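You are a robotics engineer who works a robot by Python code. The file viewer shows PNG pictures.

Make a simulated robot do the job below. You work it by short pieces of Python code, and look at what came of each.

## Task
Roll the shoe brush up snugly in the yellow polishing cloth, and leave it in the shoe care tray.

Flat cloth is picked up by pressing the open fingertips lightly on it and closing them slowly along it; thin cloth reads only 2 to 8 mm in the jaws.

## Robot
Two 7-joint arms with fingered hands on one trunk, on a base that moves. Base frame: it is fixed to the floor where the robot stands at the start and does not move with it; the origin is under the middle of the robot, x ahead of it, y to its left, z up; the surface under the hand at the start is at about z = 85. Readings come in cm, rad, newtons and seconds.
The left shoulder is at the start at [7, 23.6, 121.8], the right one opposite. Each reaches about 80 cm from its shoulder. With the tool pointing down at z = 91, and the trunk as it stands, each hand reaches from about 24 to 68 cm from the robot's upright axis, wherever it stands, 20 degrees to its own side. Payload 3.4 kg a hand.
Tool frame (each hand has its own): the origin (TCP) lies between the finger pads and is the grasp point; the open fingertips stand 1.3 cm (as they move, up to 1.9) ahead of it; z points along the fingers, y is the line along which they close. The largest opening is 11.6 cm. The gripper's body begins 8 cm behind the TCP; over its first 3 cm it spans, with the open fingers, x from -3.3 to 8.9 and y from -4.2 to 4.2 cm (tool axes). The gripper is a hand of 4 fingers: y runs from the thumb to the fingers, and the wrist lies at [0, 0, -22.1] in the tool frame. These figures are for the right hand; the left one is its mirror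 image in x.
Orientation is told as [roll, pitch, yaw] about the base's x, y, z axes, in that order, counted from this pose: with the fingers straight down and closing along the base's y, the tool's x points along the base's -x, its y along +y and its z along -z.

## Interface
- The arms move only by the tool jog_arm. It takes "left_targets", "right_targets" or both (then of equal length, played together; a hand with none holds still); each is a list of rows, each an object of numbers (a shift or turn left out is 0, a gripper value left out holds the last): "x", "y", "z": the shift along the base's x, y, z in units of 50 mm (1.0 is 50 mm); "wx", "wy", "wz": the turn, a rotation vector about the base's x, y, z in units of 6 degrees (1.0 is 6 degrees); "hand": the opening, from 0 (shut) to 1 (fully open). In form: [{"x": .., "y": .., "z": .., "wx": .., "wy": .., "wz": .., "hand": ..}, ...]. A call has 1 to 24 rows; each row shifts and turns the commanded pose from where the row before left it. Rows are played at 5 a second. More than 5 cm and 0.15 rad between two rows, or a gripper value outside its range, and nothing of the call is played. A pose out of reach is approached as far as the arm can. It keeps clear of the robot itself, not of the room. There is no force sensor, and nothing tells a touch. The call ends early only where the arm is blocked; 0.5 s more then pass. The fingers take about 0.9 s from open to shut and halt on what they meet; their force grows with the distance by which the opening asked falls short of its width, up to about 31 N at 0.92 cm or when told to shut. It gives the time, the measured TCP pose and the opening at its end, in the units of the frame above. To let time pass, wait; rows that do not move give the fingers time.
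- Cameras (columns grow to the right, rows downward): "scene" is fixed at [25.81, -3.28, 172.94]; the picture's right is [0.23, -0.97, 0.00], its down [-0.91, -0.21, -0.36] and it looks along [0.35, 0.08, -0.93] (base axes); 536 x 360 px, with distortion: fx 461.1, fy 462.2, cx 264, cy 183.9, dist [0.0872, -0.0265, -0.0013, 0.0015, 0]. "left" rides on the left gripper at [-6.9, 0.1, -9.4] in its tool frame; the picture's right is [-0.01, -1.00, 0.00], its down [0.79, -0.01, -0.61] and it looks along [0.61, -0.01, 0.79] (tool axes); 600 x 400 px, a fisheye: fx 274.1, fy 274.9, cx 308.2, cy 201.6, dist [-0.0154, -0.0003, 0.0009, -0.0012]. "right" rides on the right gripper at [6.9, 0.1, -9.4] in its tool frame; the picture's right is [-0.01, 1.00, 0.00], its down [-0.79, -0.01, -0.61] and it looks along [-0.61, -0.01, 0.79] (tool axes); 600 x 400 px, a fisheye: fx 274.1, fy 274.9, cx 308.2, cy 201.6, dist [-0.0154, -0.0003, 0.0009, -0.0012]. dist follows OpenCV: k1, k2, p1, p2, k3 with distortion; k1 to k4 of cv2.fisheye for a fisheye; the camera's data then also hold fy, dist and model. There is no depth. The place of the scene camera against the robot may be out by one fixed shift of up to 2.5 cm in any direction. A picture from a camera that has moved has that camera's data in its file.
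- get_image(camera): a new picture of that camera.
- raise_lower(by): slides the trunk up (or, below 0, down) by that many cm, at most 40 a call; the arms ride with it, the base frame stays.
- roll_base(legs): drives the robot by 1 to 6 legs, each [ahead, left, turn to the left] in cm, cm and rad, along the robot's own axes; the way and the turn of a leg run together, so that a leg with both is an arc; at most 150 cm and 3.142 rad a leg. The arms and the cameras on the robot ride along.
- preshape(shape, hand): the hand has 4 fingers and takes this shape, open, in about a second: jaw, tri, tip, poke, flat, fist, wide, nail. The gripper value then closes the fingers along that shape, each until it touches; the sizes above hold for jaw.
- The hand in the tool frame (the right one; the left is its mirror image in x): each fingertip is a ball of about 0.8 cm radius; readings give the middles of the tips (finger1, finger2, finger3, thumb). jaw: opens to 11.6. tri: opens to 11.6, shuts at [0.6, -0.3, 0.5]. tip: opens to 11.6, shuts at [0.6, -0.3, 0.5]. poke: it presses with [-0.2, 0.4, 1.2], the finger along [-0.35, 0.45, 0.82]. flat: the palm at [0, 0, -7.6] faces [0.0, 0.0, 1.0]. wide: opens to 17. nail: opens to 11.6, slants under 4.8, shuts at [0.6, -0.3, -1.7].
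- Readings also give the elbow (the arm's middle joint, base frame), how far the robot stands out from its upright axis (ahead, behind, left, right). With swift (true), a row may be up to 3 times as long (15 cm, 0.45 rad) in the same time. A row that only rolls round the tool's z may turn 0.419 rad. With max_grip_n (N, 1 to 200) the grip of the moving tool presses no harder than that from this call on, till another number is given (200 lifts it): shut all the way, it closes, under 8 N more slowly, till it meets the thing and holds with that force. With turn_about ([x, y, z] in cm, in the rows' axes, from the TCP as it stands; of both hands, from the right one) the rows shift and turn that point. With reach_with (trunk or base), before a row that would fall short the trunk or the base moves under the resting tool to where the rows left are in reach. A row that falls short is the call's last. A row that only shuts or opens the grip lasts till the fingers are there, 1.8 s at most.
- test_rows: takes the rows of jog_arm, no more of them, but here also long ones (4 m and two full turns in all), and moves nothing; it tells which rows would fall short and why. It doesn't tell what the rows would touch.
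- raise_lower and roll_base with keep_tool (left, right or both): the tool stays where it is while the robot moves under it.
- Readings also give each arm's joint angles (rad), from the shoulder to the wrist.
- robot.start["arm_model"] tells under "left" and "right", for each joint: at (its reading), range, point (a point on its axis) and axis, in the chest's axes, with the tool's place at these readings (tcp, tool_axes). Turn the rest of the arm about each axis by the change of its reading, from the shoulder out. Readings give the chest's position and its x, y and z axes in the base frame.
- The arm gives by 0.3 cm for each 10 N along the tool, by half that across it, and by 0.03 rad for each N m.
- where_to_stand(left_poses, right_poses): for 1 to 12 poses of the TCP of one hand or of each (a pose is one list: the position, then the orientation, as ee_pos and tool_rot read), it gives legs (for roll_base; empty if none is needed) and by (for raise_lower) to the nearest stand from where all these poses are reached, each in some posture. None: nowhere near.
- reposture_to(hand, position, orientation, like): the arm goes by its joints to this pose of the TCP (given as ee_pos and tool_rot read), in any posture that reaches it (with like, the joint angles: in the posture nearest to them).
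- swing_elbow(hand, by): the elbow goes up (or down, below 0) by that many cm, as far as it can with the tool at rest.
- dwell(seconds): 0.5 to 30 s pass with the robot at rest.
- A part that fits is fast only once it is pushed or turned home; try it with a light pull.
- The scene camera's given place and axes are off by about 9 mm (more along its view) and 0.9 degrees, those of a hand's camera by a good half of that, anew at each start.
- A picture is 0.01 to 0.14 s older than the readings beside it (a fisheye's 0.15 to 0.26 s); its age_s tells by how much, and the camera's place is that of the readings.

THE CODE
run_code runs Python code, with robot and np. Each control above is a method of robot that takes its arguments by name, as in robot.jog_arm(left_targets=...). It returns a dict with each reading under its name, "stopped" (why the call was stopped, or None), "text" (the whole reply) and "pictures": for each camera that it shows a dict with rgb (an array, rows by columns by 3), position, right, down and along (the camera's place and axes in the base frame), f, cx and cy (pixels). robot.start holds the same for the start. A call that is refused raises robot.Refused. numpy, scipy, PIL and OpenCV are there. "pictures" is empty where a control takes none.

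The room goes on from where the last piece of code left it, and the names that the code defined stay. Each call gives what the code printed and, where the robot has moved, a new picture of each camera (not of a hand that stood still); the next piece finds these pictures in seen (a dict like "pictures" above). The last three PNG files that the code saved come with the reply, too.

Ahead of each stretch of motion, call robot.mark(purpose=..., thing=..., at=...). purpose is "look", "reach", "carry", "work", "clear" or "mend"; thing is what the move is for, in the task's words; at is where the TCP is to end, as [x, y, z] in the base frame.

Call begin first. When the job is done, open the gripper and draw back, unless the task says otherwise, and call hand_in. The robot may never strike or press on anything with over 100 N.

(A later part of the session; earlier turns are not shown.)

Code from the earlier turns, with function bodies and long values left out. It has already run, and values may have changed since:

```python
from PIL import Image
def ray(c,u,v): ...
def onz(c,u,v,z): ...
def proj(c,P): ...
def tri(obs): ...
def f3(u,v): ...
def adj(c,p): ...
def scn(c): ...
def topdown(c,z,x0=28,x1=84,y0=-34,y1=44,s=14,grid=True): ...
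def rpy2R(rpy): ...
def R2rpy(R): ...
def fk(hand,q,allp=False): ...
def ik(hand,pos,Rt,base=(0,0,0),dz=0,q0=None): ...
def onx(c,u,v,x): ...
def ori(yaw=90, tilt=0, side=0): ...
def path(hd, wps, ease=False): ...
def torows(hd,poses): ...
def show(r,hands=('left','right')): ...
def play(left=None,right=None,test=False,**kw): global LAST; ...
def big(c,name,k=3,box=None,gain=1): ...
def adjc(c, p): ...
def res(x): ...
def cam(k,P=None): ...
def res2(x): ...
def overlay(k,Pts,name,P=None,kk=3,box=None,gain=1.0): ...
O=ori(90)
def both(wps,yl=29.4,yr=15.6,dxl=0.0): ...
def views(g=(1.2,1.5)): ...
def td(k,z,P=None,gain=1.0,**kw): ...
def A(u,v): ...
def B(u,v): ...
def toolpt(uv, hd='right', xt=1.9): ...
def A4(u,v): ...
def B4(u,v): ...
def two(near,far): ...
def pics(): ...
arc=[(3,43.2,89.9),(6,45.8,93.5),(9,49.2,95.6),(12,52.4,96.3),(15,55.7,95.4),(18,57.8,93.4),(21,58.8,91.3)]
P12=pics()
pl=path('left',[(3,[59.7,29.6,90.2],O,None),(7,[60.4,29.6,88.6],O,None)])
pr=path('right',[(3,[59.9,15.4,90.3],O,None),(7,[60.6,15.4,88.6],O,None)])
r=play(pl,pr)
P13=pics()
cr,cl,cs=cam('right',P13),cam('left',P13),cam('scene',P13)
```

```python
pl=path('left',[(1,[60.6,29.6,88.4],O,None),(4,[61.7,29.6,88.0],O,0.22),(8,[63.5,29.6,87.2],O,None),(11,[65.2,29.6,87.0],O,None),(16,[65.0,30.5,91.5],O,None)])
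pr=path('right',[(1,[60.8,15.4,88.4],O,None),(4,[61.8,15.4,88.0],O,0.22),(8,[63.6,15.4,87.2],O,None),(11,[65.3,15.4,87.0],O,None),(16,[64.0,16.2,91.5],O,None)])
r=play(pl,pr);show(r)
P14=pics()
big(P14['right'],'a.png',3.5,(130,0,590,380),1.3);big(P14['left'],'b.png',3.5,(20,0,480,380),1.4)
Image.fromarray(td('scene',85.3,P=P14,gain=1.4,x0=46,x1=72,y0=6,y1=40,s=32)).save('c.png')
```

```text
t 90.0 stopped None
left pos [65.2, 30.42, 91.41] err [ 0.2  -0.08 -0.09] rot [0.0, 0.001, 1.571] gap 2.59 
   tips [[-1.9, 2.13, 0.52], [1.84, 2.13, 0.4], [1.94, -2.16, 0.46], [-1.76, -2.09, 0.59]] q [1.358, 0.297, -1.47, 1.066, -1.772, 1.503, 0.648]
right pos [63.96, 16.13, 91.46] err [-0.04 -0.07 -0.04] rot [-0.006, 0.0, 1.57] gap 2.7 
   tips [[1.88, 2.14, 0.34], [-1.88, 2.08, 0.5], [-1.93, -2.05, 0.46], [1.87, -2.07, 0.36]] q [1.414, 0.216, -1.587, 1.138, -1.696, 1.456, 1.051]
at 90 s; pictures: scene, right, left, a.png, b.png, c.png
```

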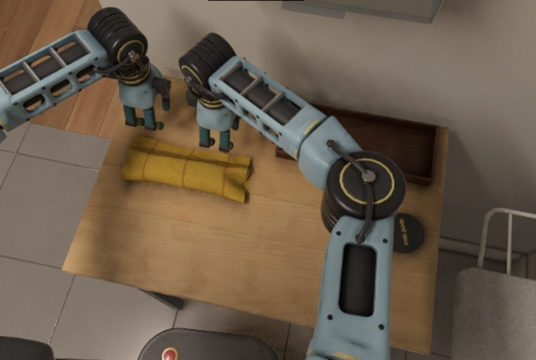

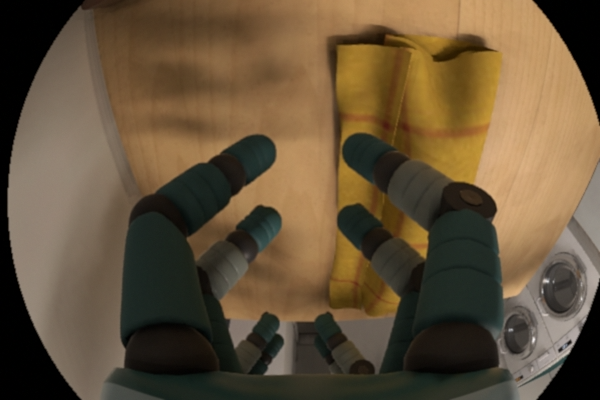

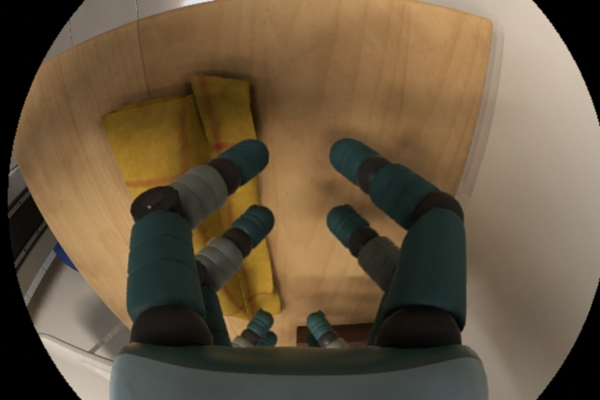

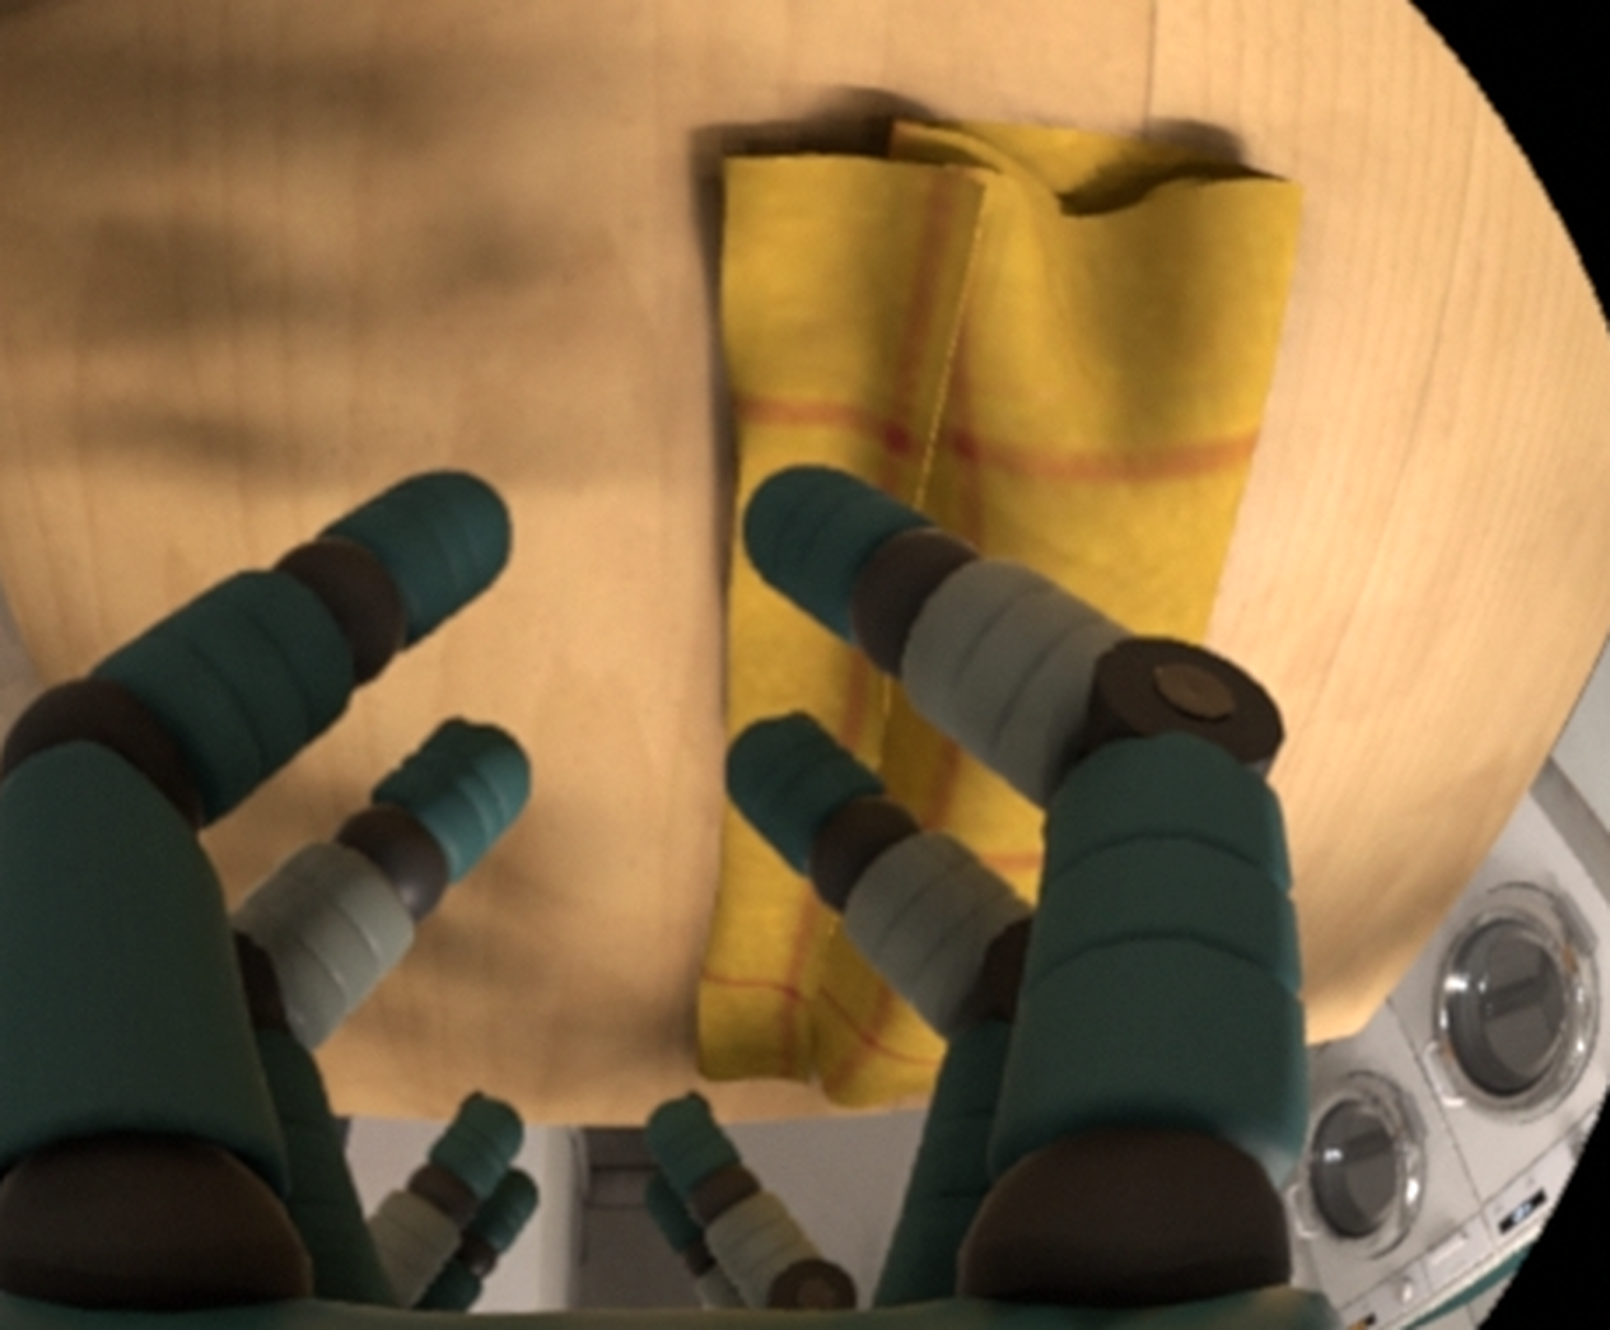

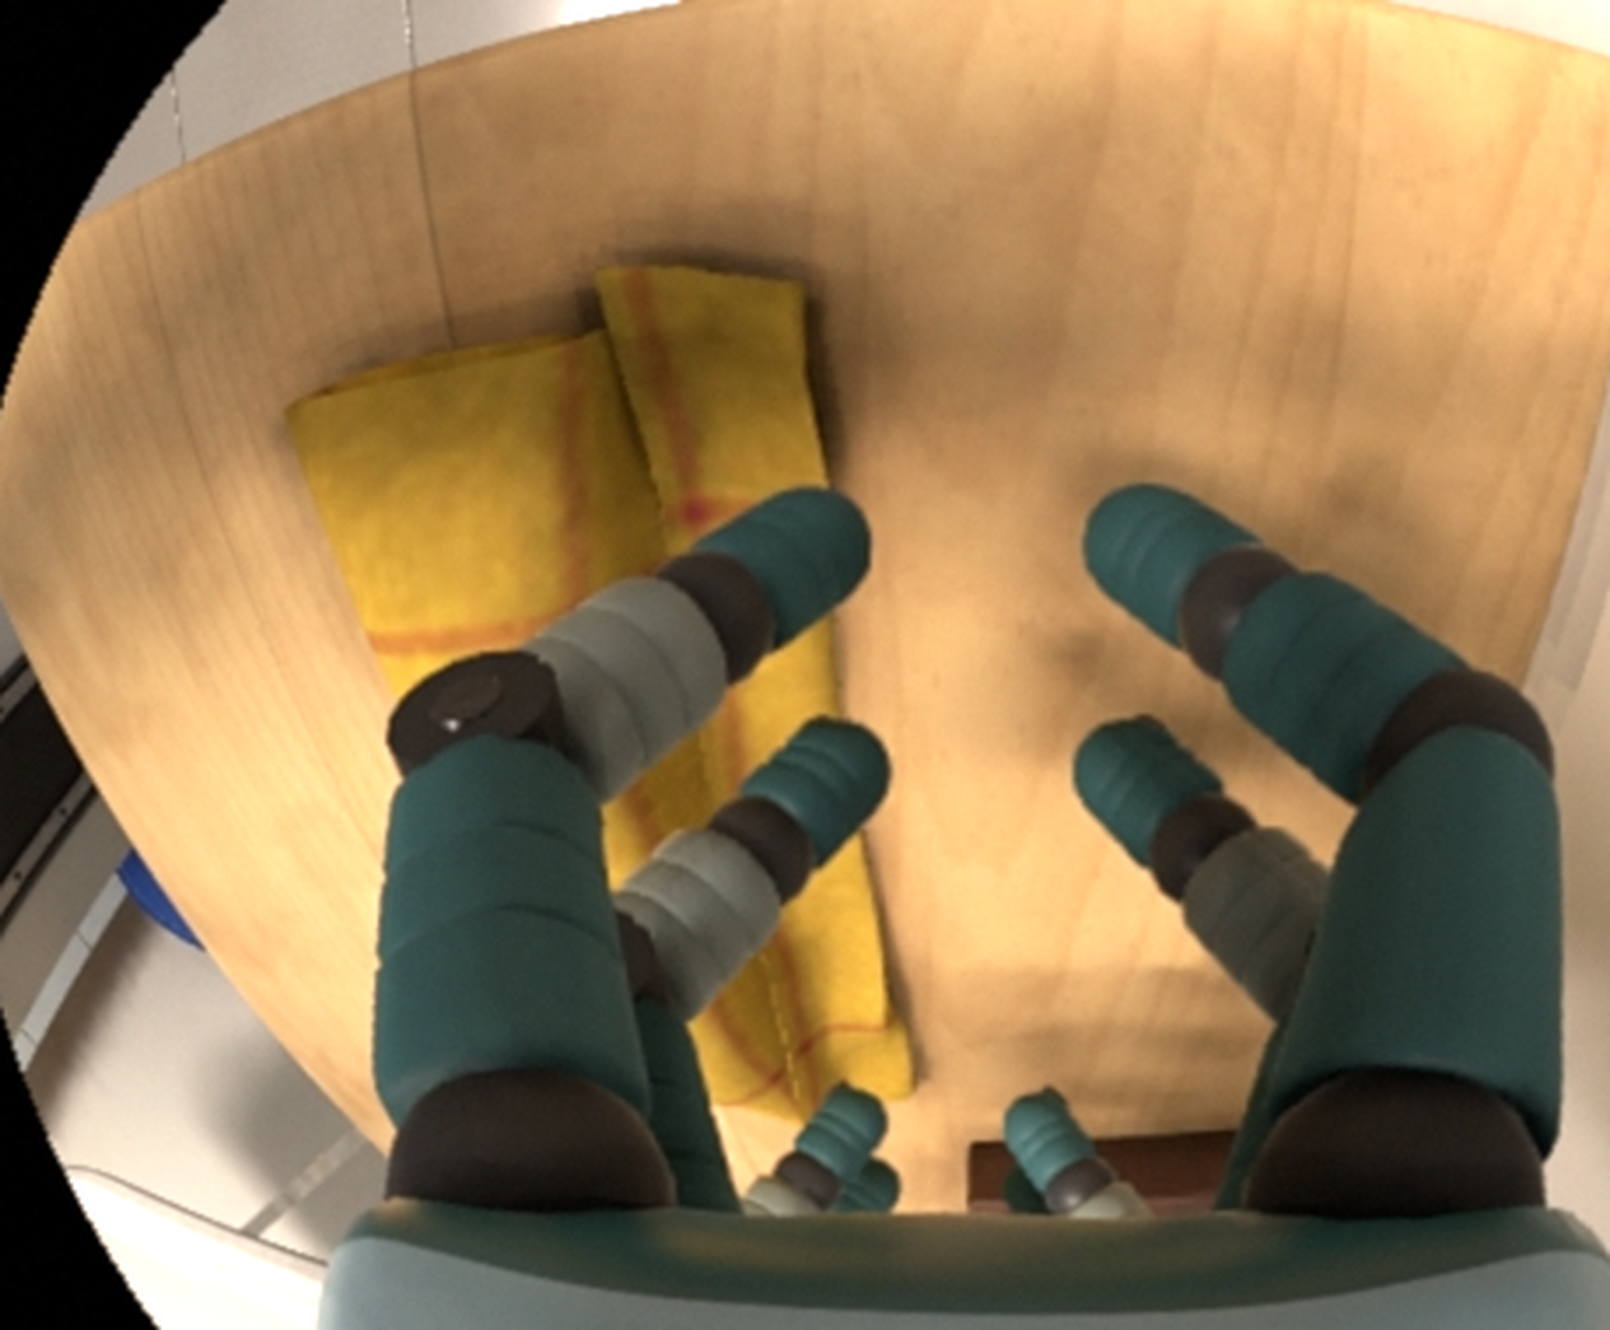

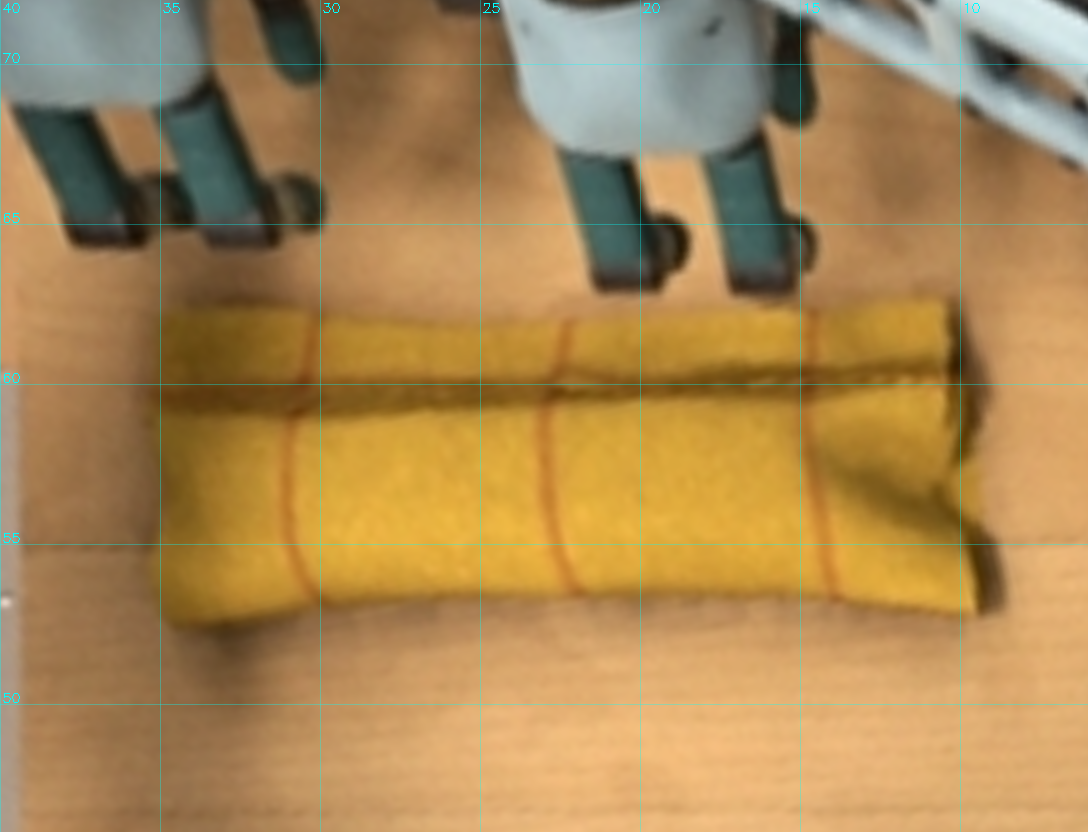

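```python
def A2(u,v): return ((u+.5)/3.5-.5+130,(v+.5)/3.5-.5)
def B2(u,v): return ((u+.5)/3.5-.5+20,(v+.5)/3.5-.5)
cr,cl,cs=cam('right',P14),cam('left',P14),cam('scene',P14)
for n,a,b in [('r0',(898,440),(803,1048)),('l0',(795,993),(693,511)),('r1',(965,443),(778,1077)),('r apex',(735,410),(893,1025)),('r edge',(933,450),(790,1055)),('l edge',(812,1000),(664,515)),('corner R',(985,180),(800,1120)),('corner L',(812,1080),(597,270))]:
    print(n,tri([(cr,*A2(*a)),(cl,*B2(*b))]))
print('l1',tri([(cr,*A2(872,1043)),(cs,*proj(cs,[59.1,30.6,85.3])[0])]))
for uv in [(885,715),(825,950)]:
    o,d=ray(cr,*A2(*uv));print(uv,[o+d*(z-o[2])/d[2] for z in(86.5,87,87.5)])
big(P14['scene'],'a.png',9,(110,125,270,215),1.4)
big(P14['right'],'b.png',7,(320,20,520,200),1.3)
```

```text
r0 (array([59.79, 14.55, 87.01]), [0.03, 0.03])
l0 (array([59.78, 30.4 , 85.86]), [0.04, 0.04])
r1 (array([59.05, 14.2 , 87.85]), [0.09, 0.09])
r apex (array([62.29, 14.47, 86.05]), [0.05, 0.05])
r edge (array([59.37, 14.56, 87.3 ]), [0.11, 0.11])
l edge (array([59.3 , 30.46, 86.09]), [0.01, 0.01])
corner R (array([58.94, 10.31, 87.19]), [0.08, 0.08])
corner L (array([58.68, 35.15, 85.93]), [0.04, 0.04])
l1 (array([58.05, 29.6 , 88.09]), [0.05, 0.05])
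(885, 715) [array([59.09, 20.41, 86.5 ]), array([59.26, 20.01, 87.  ]), array([59.42, 19.61, 87.5 ])]
(825, 950) [array([59.37, 27.72, 86.5 ]), array([59.52, 27.06, 87.  ]), array([59.68, 26.41, 87.5 ])]
at 90 s; pictures: a.png, b.png
```

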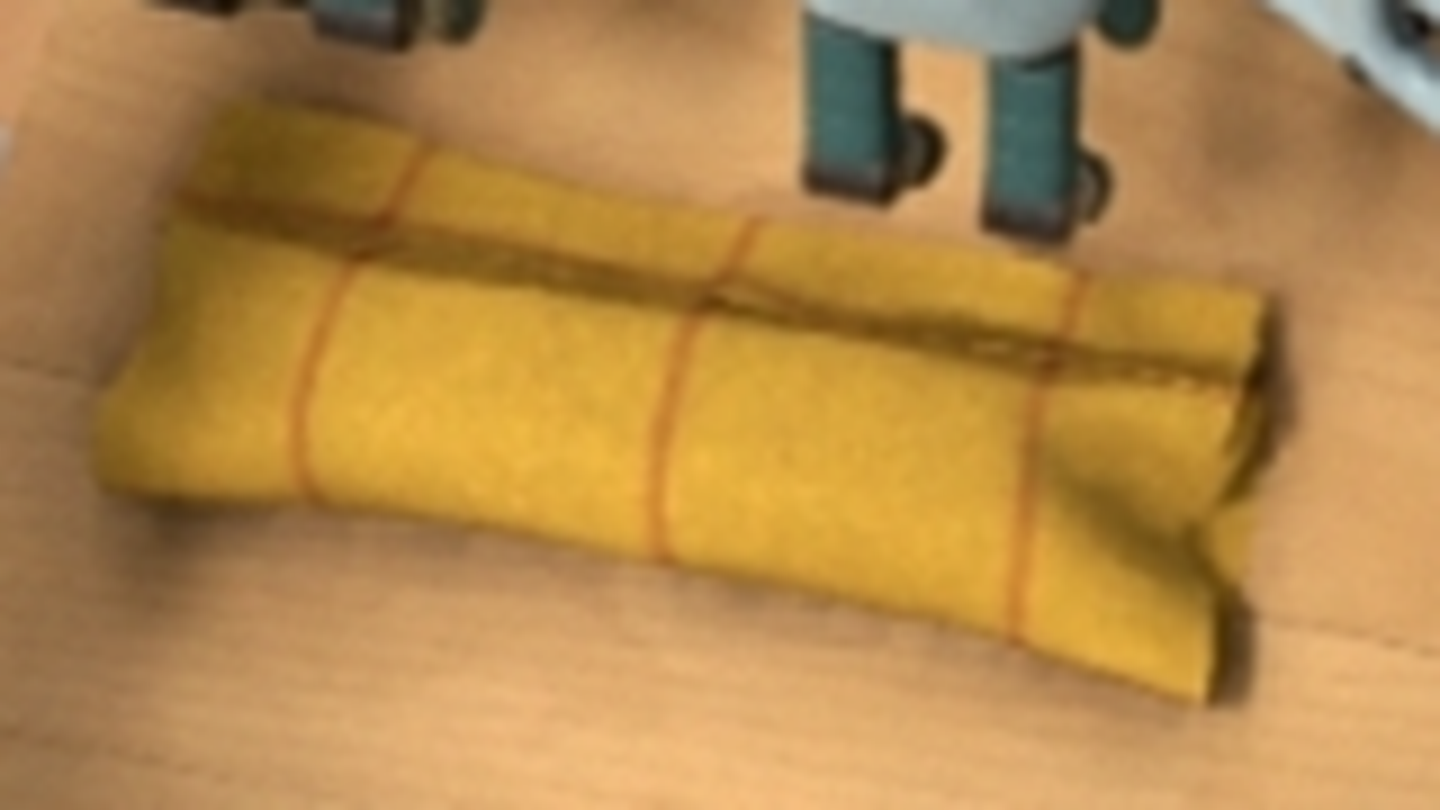

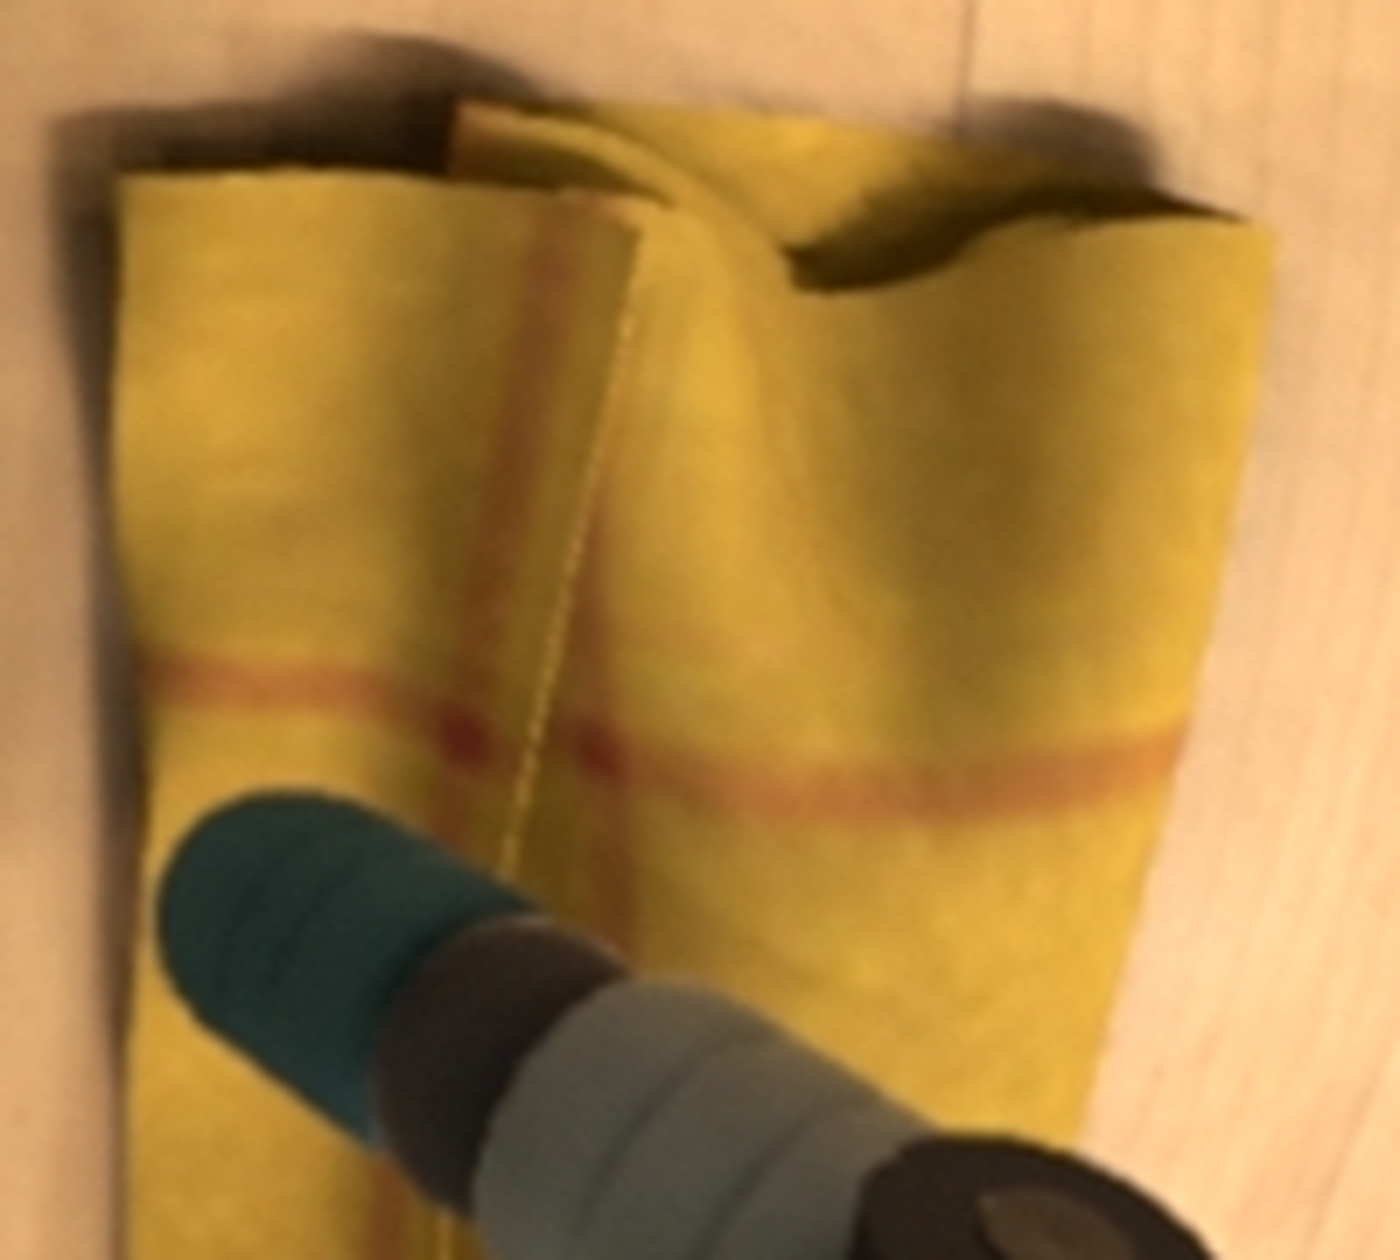

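```python
robot.mark(purpose='mend',thing='doubled end of the yellow polishing cloth',at=[67,16,86.8])
pl=path('left',[(4,[64.15,29.4,90.3],O,0.82),(5,[64.15,29.4,89.8],O,None),(11,[64.2,29.4,86.85],O,None)])
pr=path('right',[(4,[64.25,16.1,90.3],O,0.82),(5,[64.25,16.1,89.8],O,None),(11,[64.35,16.1,86.85],O,None)])
r=play(pl,pr);show(r)
P15=pics()
big(P15['right'],'a.png',4.5,(300,0,590,340),1.3);big(P15['left'],'b.png',4.5,(20,0,310,340),1.4)
Image.fromarray(td('scene',85.3,P=P15,gain=1.4,x0=46,x1=72,y0=6,y1=40,s=32)).save('c.png')
```

```text
t 92.6 stopped None
left pos [64.33, 29.3, 86.79] err [ 0.13 -0.1  -0.06] rot [0.002, 0.001, 1.571] gap 9.63 
   tips [[-1.91, 5.63, 0.38], [1.86, 5.56, 0.55], [1.87, -5.45, 0.54], [-1.71, -5.65, 0.49]] q [1.283, 0.267, -1.503, 1.04, -1.808, 1.421, 0.663]
right pos [64.48, 16.16, 86.82] err [ 0.13  0.06 -0.03] rot [-0.002, -0.002, 1.57] gap 9.49 
   tips [[1.93, 5.65, 0.5], [-1.91, 5.68, 0.47], [-1.92, -5.58, 0.54], [1.88, -5.45, 0.52]] q [1.339, 0.169, -1.618, 1.03, -1.726, 1.375, 1.0]
at 93 s; pictures: scene, right, left, a.png, b.png, c.png
```

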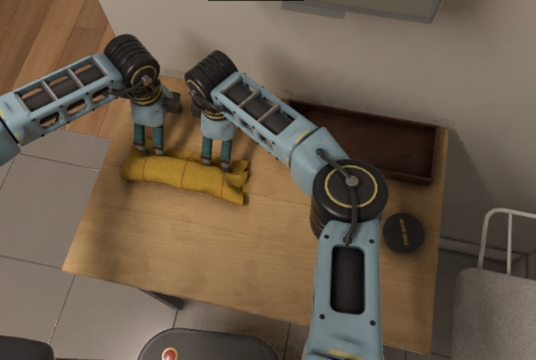

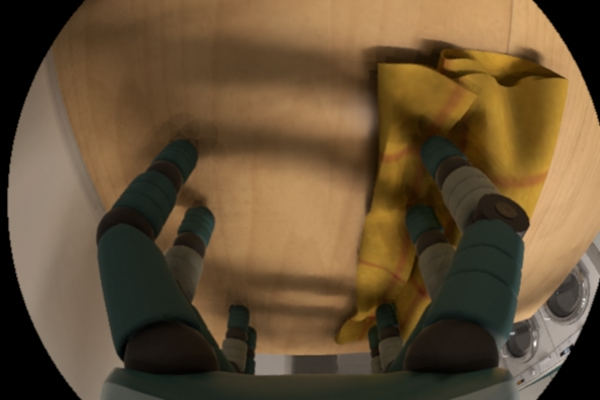

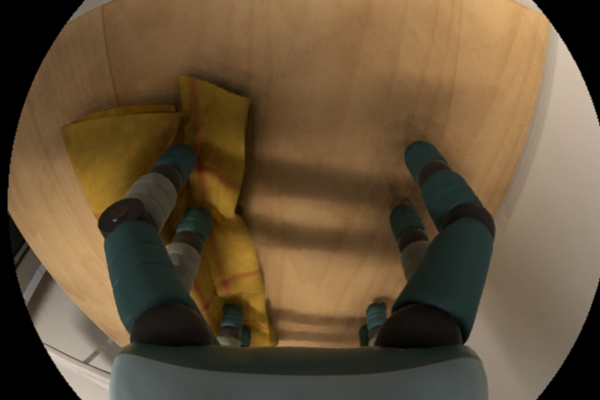

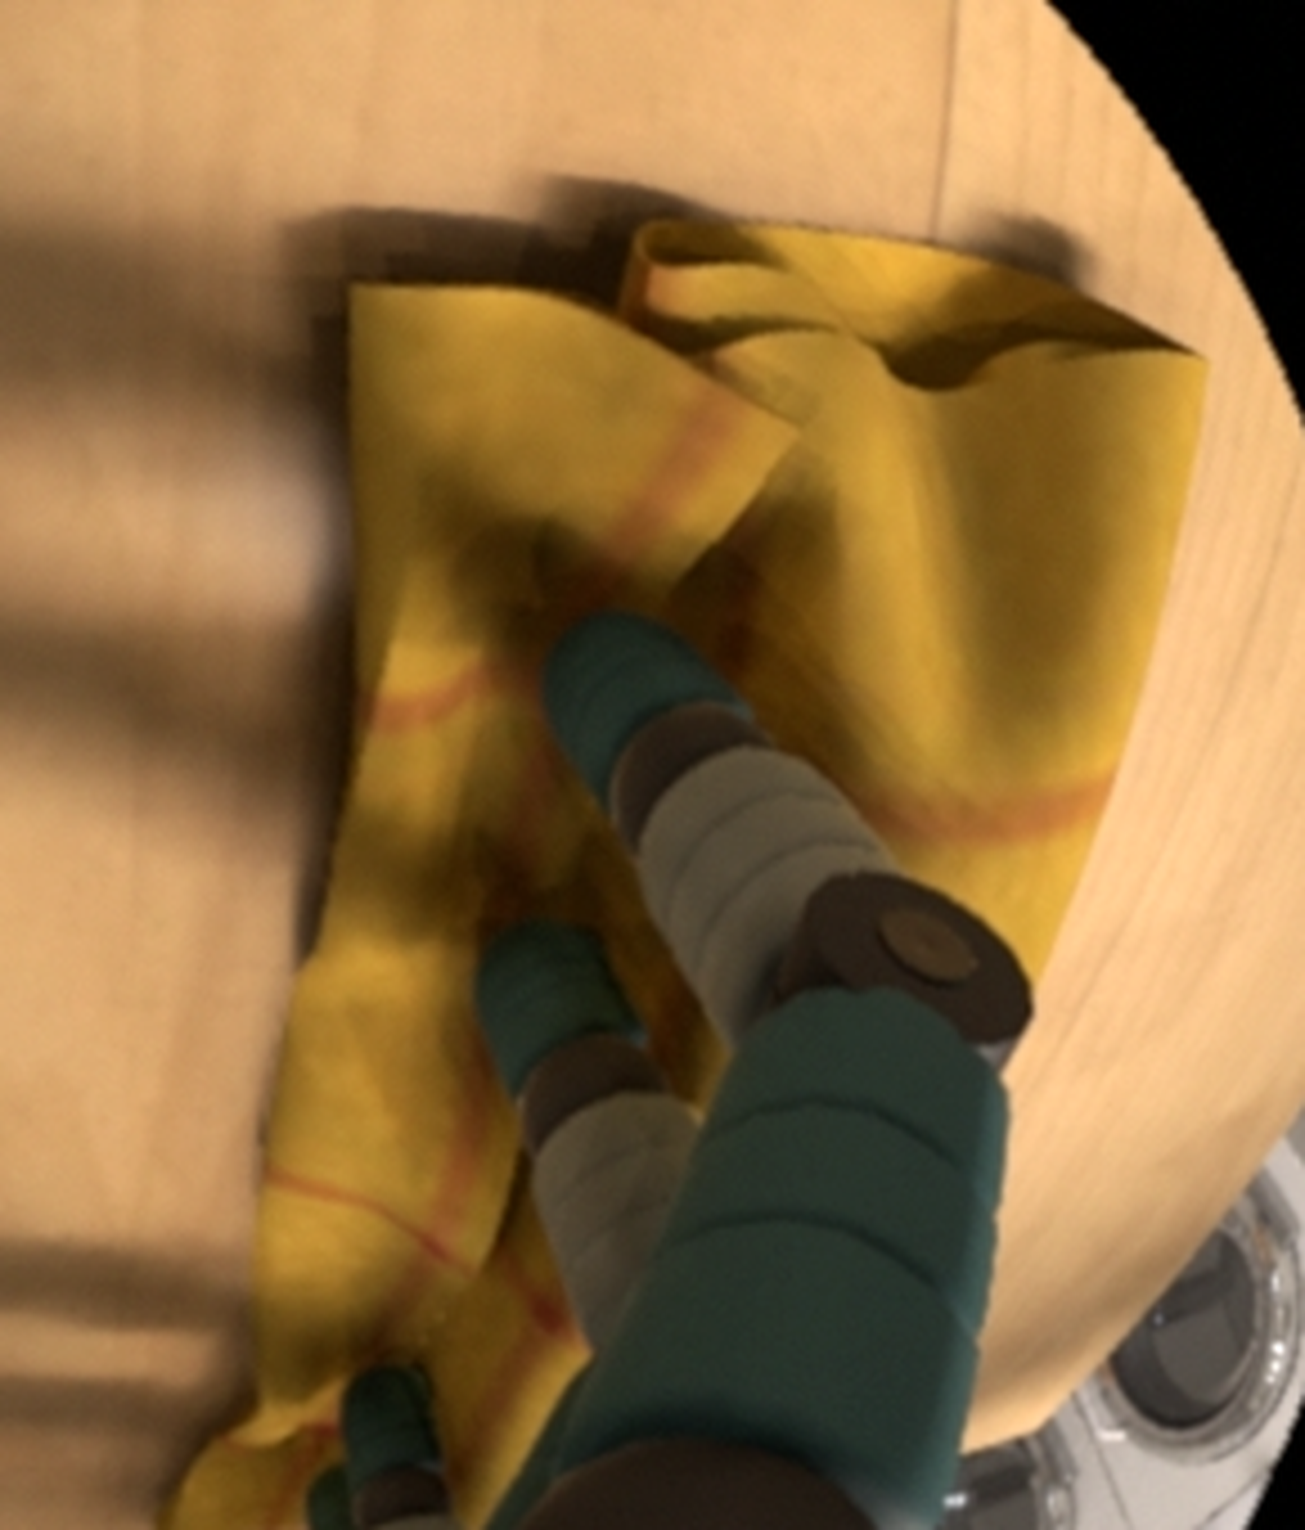

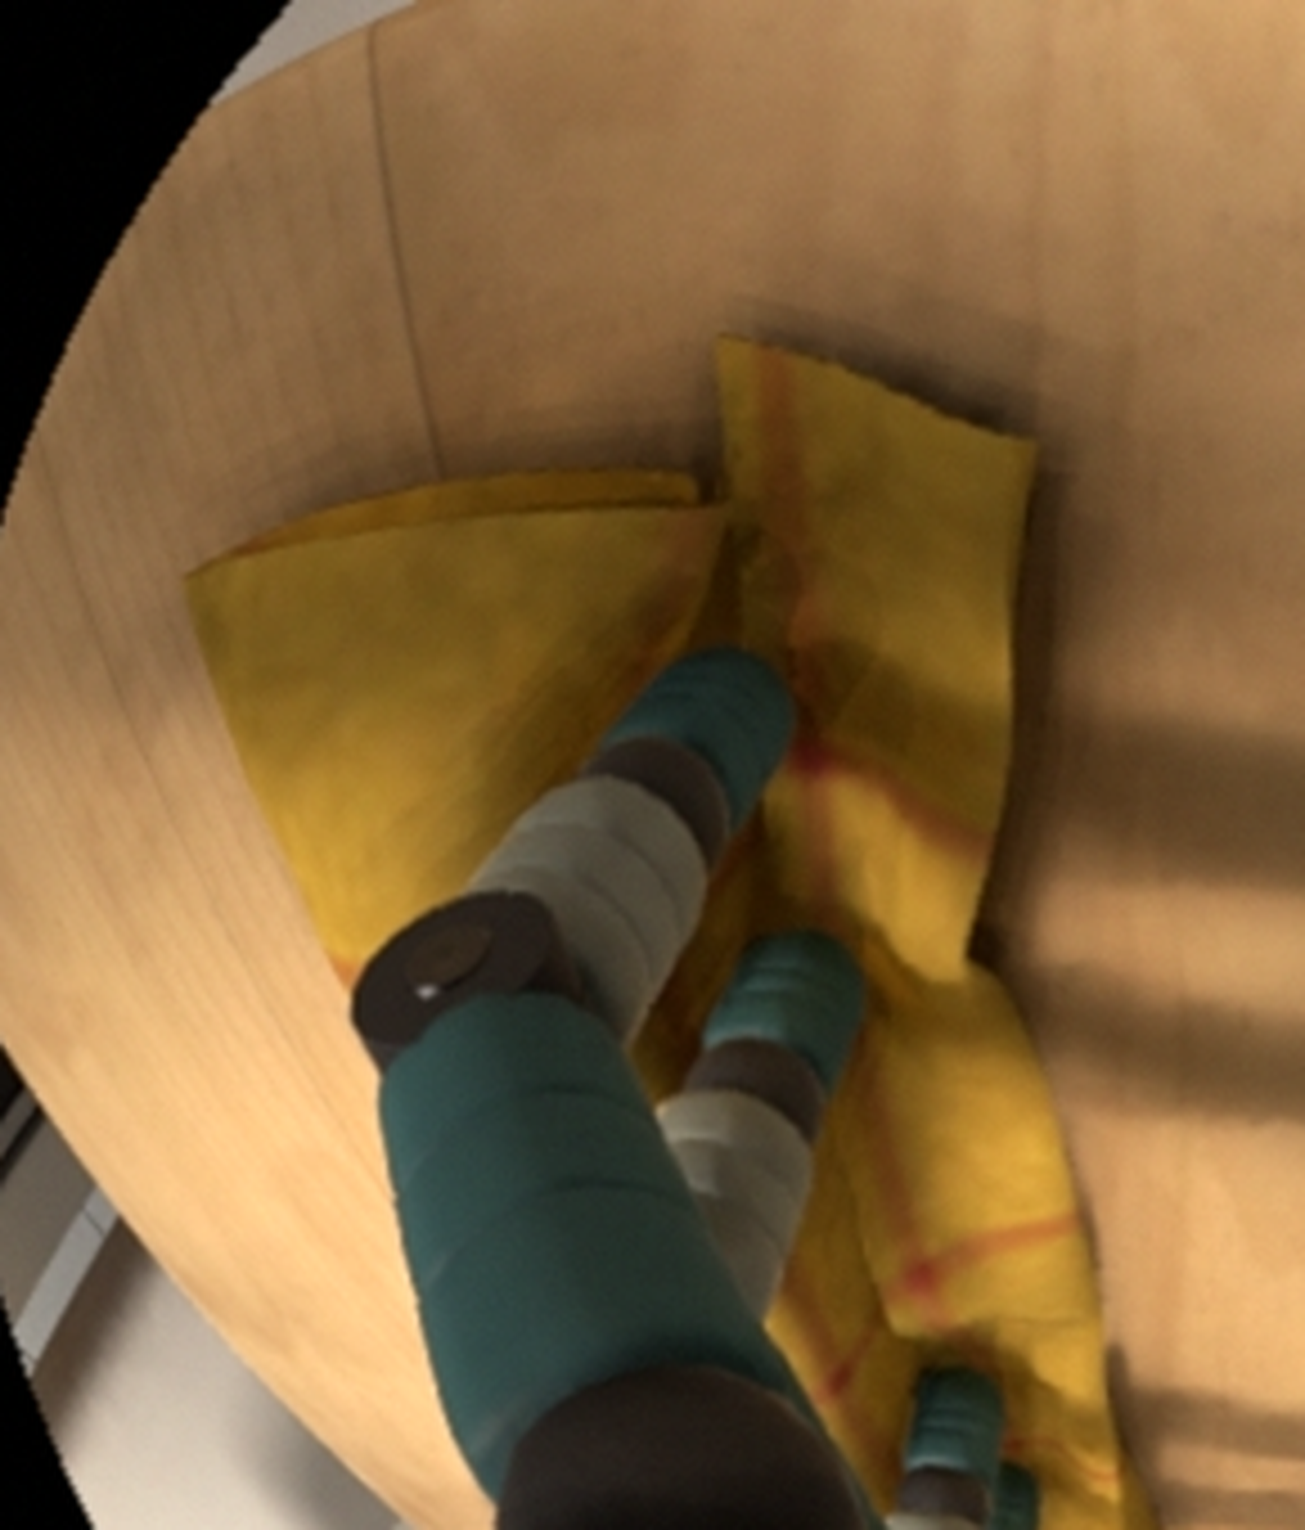

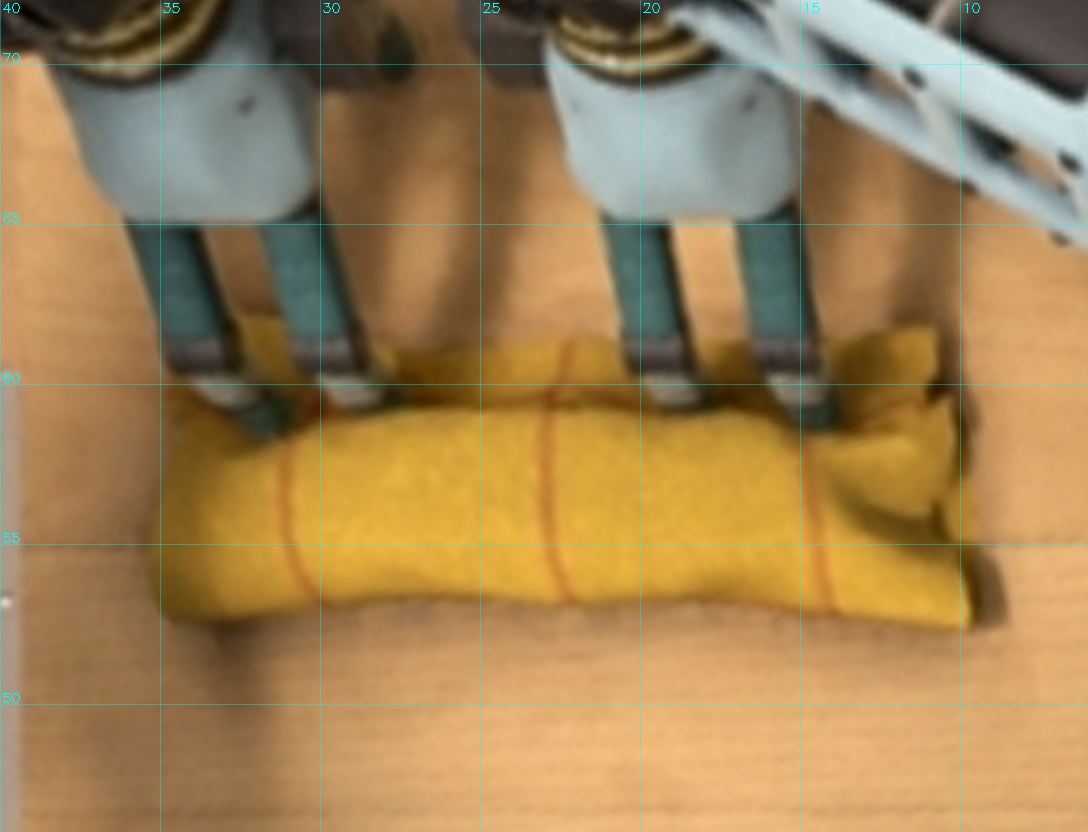

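```python
pl=path('left',[(1,[64.25,29.4,86.62],O,None),(8,[66.6,29.4,86.6],O,None)])
pr=path('right',[(1,[64.4,16.1,86.62],O,None),(8,[66.7,16.1,86.6],O,None)])
r=play(pl,pr);show(r)
P16=pics()
big(P16['right'],'a.png',4.5,(300,0,590,340),1.3);big(P16['left'],'b.png',4.5,(20,0,310,340),1.4)
Image.fromarray(td('scene',85.3,P=P16,gain=1.4,x0=46,x1=72,y0=6,y1=40,s=32)).save('c.png')
```

```text
t 94.8 stopped None
left pos [66.62, 29.41, 86.46] err [ 0.02  0.01 -0.14] rot [0.002, 0.001, 1.571] gap 9.65 
   tips [[-1.91, 5.63, 0.38], [1.87, 5.64, 0.51], [1.87, -5.45, 0.54], [-1.71, -5.65, 0.49]] q [1.295, 0.161, -1.496, 0.824, -1.796, 1.405, 0.553]
right pos [66.81, 16.12, 86.43] err [ 0.11  0.02 -0.17] rot [-0.002, -0.002, 1.57] gap 9.55 
   tips [[1.93, 5.65, 0.5], [-1.86, 5.59, 0.53], [-1.92, -5.58, 0.54], [1.88, -5.45, 0.52]] q [1.335, 0.086, -1.607, 0.833, -1.712, 1.367, 0.887]
at 95 s; pictures: scene, right, left, a.png, b.png, c.png
```

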